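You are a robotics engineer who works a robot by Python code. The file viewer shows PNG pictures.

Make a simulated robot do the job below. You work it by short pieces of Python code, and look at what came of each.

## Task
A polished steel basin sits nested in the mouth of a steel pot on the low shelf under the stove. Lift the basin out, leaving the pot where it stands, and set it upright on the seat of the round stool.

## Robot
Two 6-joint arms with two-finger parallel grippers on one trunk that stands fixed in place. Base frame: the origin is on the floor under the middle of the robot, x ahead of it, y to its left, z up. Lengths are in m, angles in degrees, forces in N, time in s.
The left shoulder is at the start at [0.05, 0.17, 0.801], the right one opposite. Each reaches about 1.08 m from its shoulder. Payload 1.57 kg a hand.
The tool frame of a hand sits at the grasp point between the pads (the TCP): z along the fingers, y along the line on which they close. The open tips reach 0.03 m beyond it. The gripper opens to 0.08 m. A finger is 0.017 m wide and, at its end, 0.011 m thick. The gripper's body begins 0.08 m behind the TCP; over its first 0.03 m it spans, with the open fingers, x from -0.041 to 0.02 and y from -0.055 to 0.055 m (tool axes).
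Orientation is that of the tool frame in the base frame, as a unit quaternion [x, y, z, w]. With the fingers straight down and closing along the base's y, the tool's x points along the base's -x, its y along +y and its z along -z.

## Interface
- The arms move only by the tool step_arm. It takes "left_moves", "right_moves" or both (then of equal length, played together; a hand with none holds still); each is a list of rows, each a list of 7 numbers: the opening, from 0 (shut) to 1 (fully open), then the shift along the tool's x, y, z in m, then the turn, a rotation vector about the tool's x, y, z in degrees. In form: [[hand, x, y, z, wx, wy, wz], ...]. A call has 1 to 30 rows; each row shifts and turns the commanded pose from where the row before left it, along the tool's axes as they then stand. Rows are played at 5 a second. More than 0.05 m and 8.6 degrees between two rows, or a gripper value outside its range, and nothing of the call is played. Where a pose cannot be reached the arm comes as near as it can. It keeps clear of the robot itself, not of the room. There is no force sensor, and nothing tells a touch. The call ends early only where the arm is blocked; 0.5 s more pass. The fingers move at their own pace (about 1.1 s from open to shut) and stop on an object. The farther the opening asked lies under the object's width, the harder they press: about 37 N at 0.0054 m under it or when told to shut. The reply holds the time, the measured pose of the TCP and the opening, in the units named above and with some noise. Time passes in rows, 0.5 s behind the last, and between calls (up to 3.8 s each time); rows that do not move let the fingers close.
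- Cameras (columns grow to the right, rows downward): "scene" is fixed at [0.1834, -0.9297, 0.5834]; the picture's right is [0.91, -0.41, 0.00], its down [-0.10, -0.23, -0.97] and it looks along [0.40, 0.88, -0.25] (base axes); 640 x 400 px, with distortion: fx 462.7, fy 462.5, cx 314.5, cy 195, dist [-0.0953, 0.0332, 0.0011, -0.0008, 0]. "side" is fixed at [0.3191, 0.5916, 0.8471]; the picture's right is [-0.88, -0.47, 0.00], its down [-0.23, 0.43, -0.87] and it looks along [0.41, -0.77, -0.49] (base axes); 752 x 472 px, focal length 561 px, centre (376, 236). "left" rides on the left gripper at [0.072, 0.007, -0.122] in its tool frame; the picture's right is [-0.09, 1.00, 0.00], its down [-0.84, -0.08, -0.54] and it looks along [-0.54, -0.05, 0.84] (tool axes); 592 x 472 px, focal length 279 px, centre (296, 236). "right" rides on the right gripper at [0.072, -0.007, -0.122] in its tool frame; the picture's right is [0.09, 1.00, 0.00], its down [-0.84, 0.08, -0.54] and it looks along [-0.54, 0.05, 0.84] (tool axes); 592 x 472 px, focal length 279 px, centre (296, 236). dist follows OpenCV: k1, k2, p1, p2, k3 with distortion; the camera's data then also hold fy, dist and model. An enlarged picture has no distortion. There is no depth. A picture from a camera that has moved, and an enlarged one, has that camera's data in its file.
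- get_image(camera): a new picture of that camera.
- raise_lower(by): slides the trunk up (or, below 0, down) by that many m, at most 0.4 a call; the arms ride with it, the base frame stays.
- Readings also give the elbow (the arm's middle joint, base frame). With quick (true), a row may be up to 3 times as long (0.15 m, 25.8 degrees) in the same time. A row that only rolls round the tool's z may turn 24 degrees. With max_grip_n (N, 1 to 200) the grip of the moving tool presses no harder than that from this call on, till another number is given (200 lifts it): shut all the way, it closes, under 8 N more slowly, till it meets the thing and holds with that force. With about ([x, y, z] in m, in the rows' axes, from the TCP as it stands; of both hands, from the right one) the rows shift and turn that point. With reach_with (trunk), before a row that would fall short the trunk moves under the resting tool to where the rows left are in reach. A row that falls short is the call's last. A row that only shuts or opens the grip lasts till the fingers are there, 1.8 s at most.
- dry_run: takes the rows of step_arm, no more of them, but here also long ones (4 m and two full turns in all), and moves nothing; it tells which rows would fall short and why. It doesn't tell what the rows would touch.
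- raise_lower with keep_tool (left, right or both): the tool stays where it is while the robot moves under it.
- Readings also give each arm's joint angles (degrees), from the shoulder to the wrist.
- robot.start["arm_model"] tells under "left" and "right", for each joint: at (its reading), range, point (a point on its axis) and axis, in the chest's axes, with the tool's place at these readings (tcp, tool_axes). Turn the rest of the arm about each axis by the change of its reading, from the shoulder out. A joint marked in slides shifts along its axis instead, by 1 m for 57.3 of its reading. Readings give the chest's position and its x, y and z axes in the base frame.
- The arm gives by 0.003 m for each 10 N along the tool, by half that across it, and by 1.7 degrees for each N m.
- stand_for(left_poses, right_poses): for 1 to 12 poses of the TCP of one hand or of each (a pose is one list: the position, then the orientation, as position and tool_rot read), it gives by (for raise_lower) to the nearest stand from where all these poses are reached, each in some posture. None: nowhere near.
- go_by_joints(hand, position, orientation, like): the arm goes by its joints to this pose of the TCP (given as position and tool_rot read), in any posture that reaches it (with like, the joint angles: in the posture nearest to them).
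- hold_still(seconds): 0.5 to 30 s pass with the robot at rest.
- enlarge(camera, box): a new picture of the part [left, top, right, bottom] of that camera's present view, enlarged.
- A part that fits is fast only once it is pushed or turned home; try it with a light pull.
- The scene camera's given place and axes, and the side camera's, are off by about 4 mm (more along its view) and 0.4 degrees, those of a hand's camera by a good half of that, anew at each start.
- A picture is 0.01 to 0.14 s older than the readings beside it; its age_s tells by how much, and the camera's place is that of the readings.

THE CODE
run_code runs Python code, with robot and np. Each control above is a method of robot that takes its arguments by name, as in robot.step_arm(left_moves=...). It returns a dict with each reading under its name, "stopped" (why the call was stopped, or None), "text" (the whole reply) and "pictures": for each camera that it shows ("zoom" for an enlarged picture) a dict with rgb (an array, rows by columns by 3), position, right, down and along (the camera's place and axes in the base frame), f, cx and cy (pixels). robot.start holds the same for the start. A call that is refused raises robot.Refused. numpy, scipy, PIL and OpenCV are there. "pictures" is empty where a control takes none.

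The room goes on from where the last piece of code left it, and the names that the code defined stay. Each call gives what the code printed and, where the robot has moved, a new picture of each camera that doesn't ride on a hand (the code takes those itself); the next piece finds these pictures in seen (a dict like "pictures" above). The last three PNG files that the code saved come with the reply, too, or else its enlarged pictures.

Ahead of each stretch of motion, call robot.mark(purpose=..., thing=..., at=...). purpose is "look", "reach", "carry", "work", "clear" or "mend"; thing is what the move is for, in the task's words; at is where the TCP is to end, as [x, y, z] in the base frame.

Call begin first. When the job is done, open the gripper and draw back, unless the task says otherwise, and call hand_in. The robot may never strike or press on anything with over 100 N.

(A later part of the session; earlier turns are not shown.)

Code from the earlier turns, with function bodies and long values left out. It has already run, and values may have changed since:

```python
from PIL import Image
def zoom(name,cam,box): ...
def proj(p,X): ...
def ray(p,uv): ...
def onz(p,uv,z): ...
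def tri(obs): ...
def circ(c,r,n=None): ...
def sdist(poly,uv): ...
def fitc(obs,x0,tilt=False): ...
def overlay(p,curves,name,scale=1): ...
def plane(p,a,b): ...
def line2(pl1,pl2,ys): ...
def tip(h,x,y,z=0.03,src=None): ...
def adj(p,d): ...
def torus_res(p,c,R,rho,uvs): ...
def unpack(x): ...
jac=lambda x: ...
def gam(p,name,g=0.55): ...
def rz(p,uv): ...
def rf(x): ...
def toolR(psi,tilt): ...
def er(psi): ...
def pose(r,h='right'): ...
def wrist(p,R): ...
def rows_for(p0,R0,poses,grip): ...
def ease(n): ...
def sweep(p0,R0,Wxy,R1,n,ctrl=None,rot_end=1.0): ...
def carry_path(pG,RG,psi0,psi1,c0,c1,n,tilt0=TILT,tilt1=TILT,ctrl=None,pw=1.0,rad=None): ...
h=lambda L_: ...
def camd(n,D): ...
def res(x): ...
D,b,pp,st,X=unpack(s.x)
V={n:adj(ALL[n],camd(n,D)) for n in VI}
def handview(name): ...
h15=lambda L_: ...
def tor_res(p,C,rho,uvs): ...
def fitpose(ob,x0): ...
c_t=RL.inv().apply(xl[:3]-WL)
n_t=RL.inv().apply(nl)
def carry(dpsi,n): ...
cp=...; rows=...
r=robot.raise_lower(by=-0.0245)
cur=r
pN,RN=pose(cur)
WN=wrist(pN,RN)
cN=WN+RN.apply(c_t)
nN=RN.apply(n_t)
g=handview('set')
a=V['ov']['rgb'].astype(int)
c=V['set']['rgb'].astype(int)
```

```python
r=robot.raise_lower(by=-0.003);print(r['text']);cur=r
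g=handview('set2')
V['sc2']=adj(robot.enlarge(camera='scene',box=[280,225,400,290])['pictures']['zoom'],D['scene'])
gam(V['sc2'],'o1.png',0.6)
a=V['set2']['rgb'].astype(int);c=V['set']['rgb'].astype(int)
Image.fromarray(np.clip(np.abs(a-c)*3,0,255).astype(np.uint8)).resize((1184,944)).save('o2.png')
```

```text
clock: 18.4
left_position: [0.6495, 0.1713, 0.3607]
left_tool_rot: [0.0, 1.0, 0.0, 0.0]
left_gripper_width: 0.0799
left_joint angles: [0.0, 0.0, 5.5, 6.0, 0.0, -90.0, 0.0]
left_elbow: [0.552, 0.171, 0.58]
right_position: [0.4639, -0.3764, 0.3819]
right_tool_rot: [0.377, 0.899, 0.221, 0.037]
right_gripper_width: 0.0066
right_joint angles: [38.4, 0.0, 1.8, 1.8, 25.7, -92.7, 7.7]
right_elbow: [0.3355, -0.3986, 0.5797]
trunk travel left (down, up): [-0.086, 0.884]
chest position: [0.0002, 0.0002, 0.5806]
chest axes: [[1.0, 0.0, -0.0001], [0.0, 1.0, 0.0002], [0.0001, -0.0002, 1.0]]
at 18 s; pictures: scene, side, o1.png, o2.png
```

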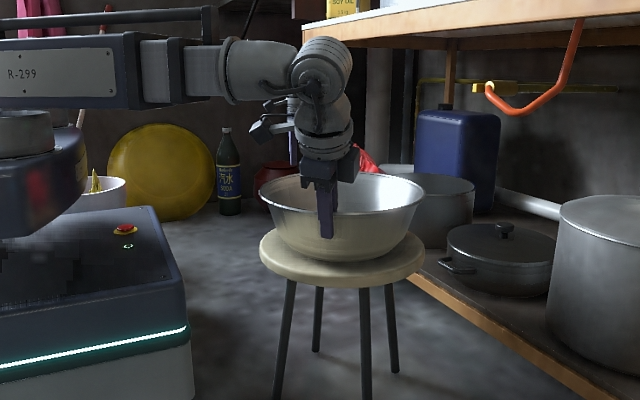

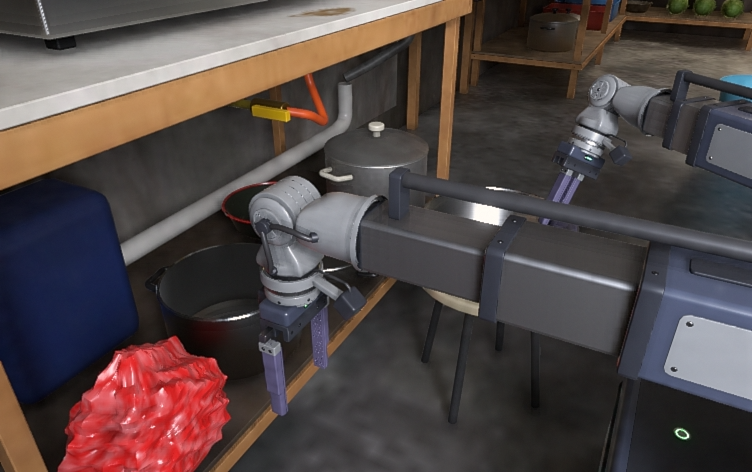

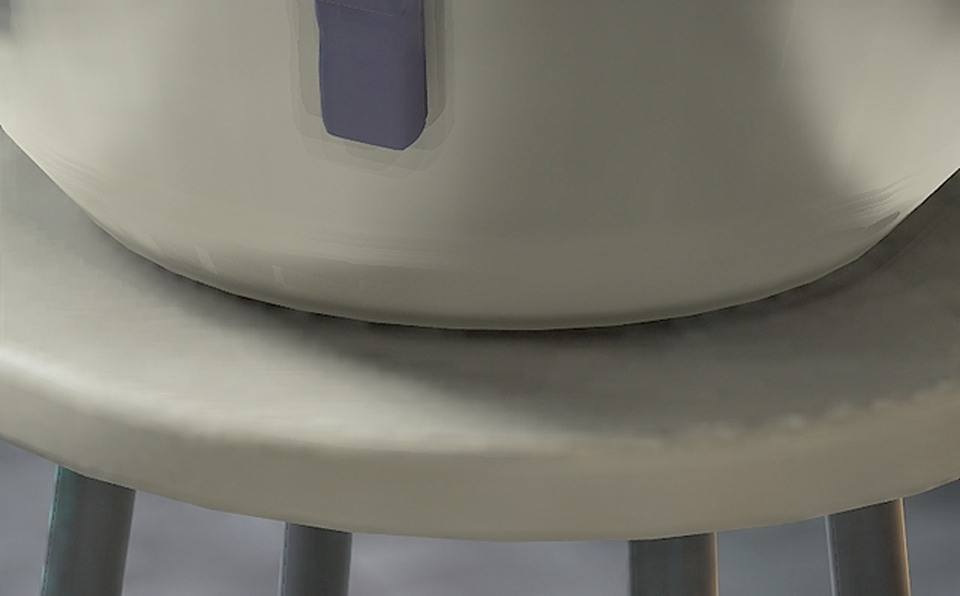

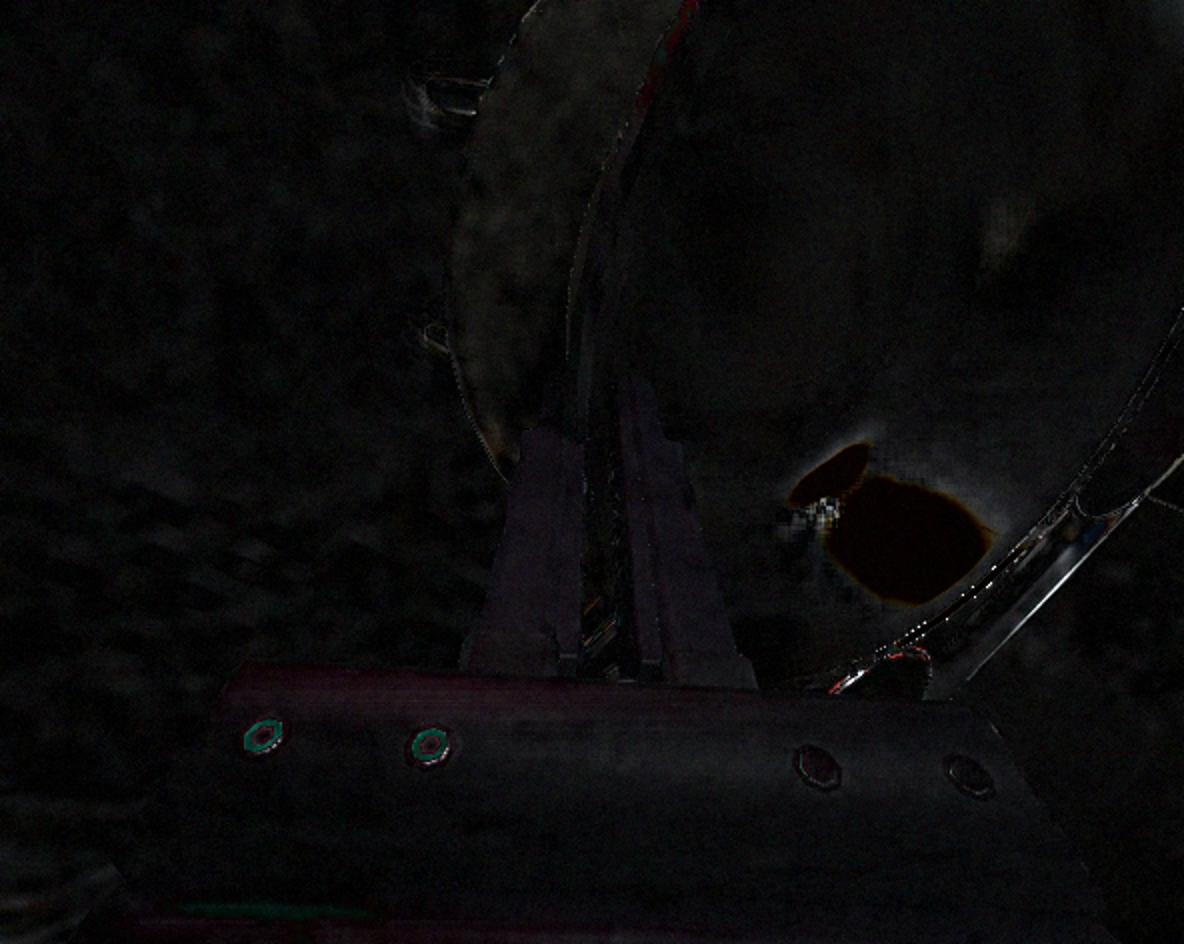

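```python
pN,RN=pose(cur)
robot.mark(purpose='clear',thing='polished steel basin',at=[float(v) for v in pN+[0,0,0.18]])
r=robot.step_arm(right_moves=[[1,0,0,0,0,0,0]]);print(r['text']);cur=r
pN,RN=pose(cur)
for y in(-0.04,0.04):
    for x in(-0.0085,0.0085):
        t=pN+RN.apply([x,y,0.03]);print(y,x,round(float(np.linalg.norm(t[:2]-cN[:2])),4),round(float(t[2]),4))
g=handview('open');overlay(g,[circ(cN,0.1366,nN)],'o1.png',2)
```

```text
clock: 19.8
left_position: [0.6496, 0.1714, 0.3606]
left_tool_rot: [0.0, 1.0, 0.0, 0.0]
left_gripper_width: 0.0799
left_joint angles: [0.0, 0.0, 5.5, 6.0, 0.0, -90.0, 0.0]
left_elbow: [0.552, 0.171, 0.58]
right_position: [0.4633, -0.3744, 0.382]
right_tool_rot: [0.376, 0.9, 0.218, 0.038]
right_gripper_width: 0.0799
right_joint angles: [38.2, 0.0, 1.7, 1.7, 25.5, -92.4, 7.7]
right_elbow: [0.3339, -0.3941, 0.5821]
right joints allow a turn about the tool's z of: [160.0, -180.0]
trunk travel left (down, up): [-0.086, 0.884]
chest position: [0.0003, 0.0002, 0.5806]
chest axes: [[1.0, 0.0, -0.0003], [0.0, 1.0, 0.0004], [0.0003, -0.0004, 1.0]]
-0.04 -0.0085 0.1494 0.3373
-0.04 0.0085 0.1481 0.3389
0.04 -0.0085 0.0791 0.371
0.04 0.0085 0.0758 0.3726
at 20 s; pictures: scene, side, o1.png
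```

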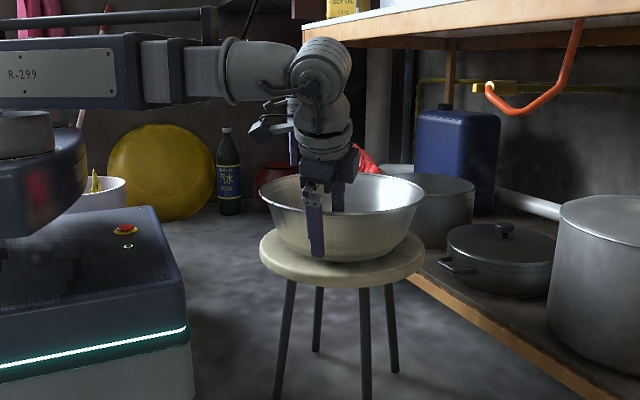

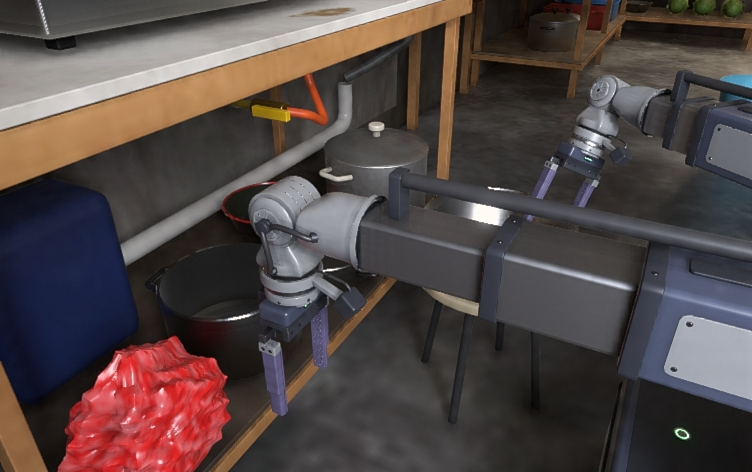

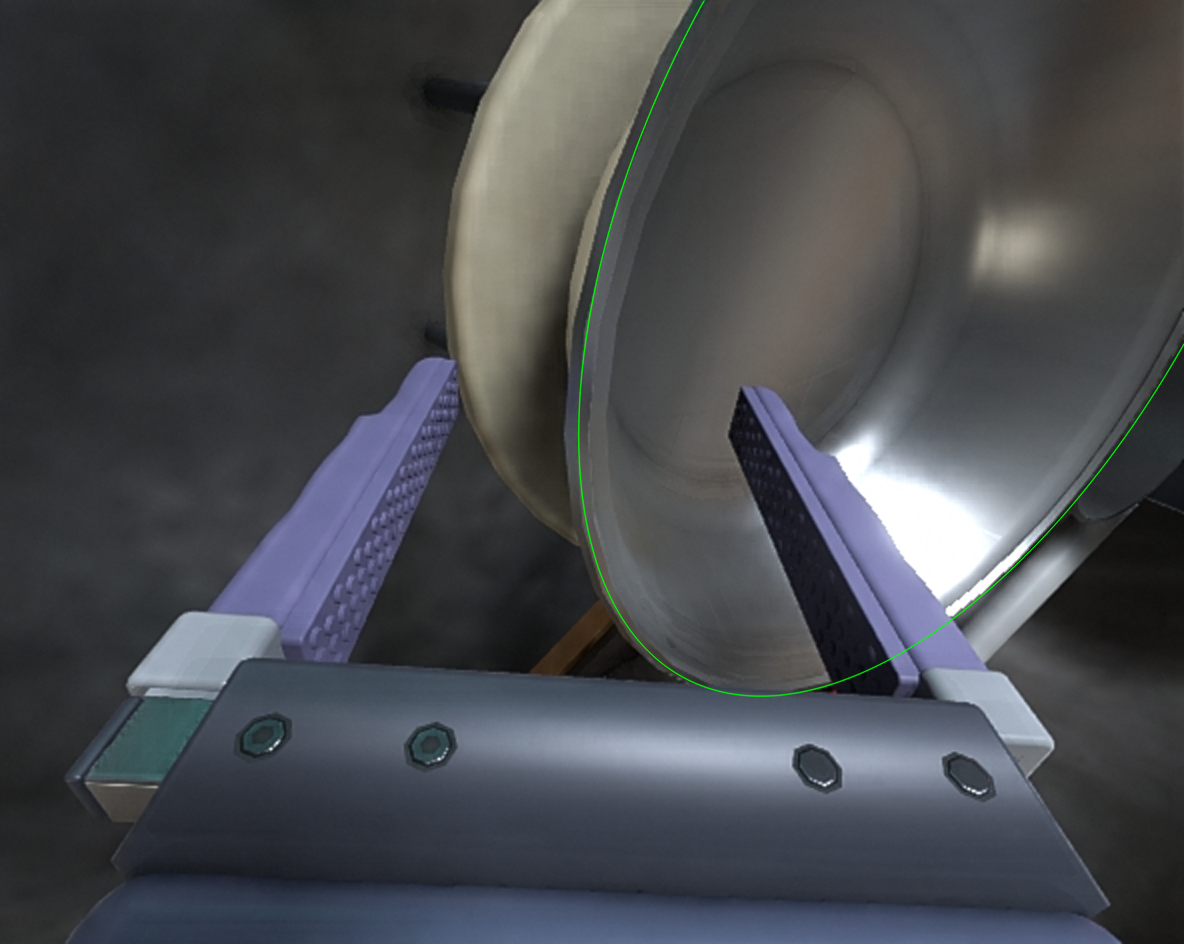

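```python
r=robot.raise_lower(by=0.18);print(r['text']);cur=r
V['fs']=adj(robot.enlarge(camera='scene',box=[240,130,560,330])['pictures']['zoom'],D['scene'])
V['fd']=adj(robot.enlarge(camera='side',box=[120,130,600,430])['pictures']['zoom'],D['side'])
g=handview('fin')
for n,f,sc in(('fs','o1.png',1.5),('fd','o2.png',1.5),('fin','o3.png',1.5)):
    overlay(V[n],[circ(np.r_[st[:2],0.39],0.1366),circ(pp[:3],0.1177)],f,sc)
```

```text
clock: 22.4
left_position: [0.6513, 0.1693, 0.5399]
left_tool_rot: [0.0, 1.0, 0.0, 0.0]
left_gripper_width: 0.0799
left_joint angles: [-0.1, 0.0, 5.5, 6.0, 0.0, -90.0, 0.1]
left_elbow: [0.5516, 0.1685, 0.7621]
right_position: [0.4636, -0.3744, 0.5611]
right_tool_rot: [0.376, 0.9, 0.218, 0.038]
right_gripper_width: 0.0799
right_joint angles: [38.2, 0.0, 1.7, 1.7, 25.5, -92.4, 7.7]
right_elbow: [0.3335, -0.3919, 0.7618]
trunk travel left (down, up): [-0.266, 0.704]
chest position: [0.0, -0.0003, 0.7611]
chest axes: [[1.0, 0.0, -0.0003], [0.0, 1.0, 0.0004], [0.0003, -0.0004, 1.0]]
at 22 s; pictures: scene, side, o1.png, o2.png, o3.png
```

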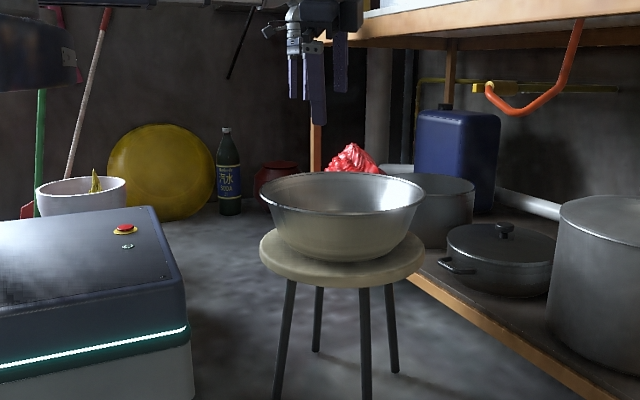

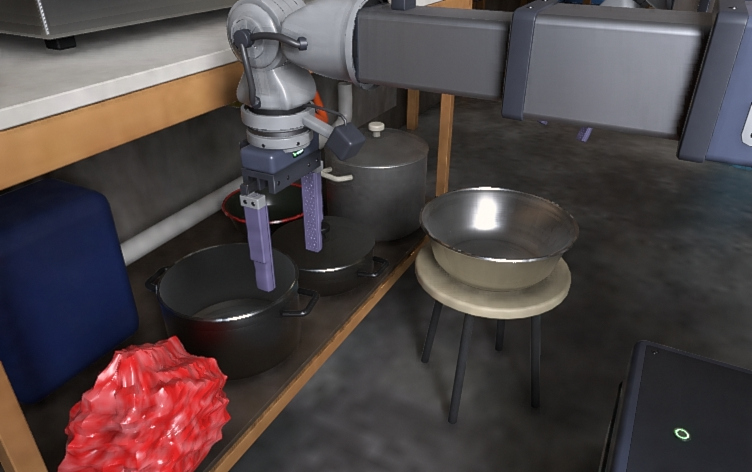

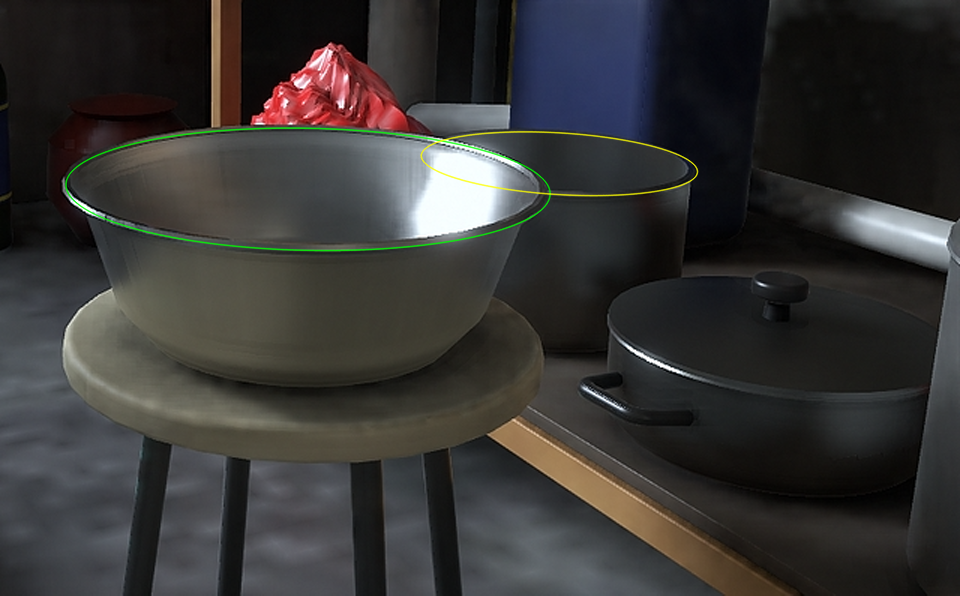

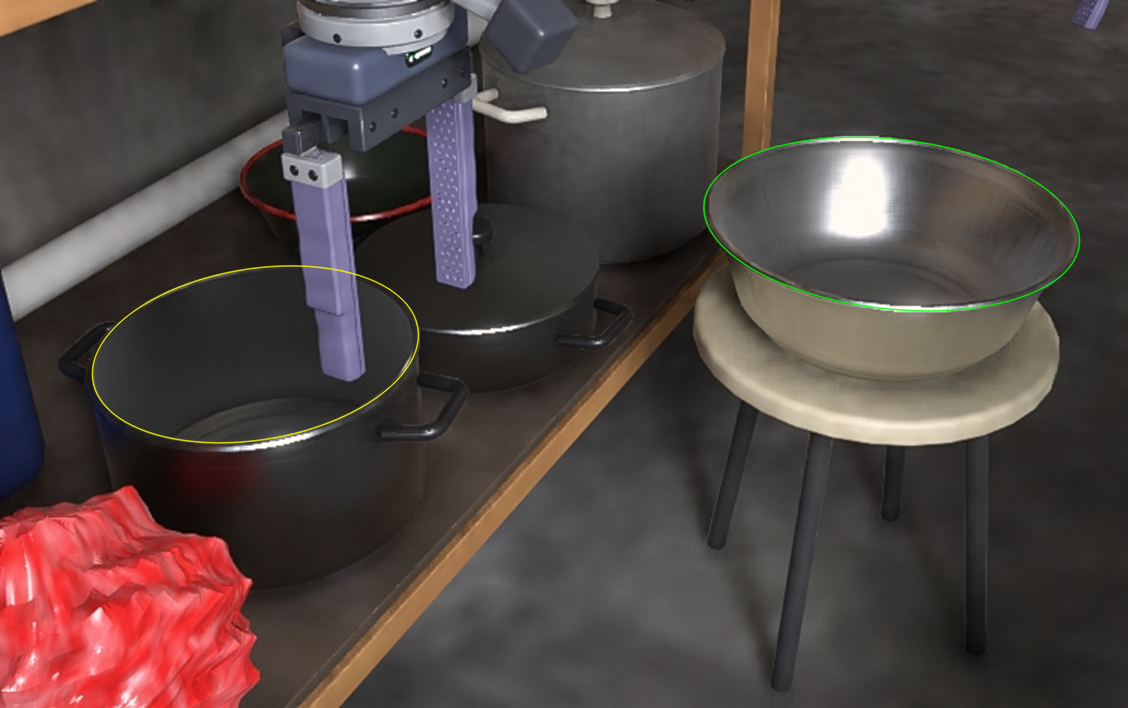

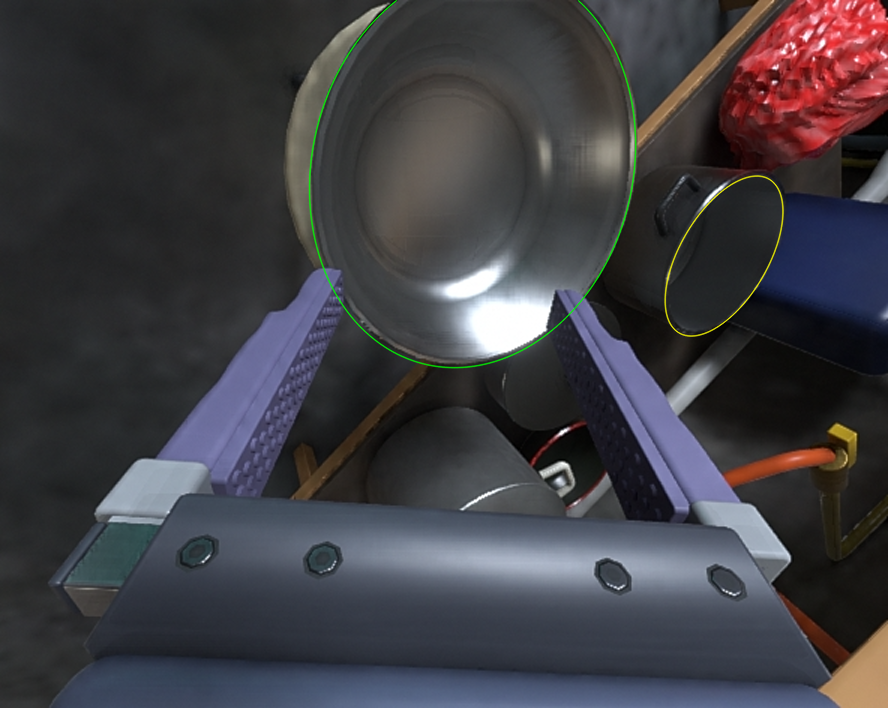

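Request:
hand_in()

```text
Handed in.
```

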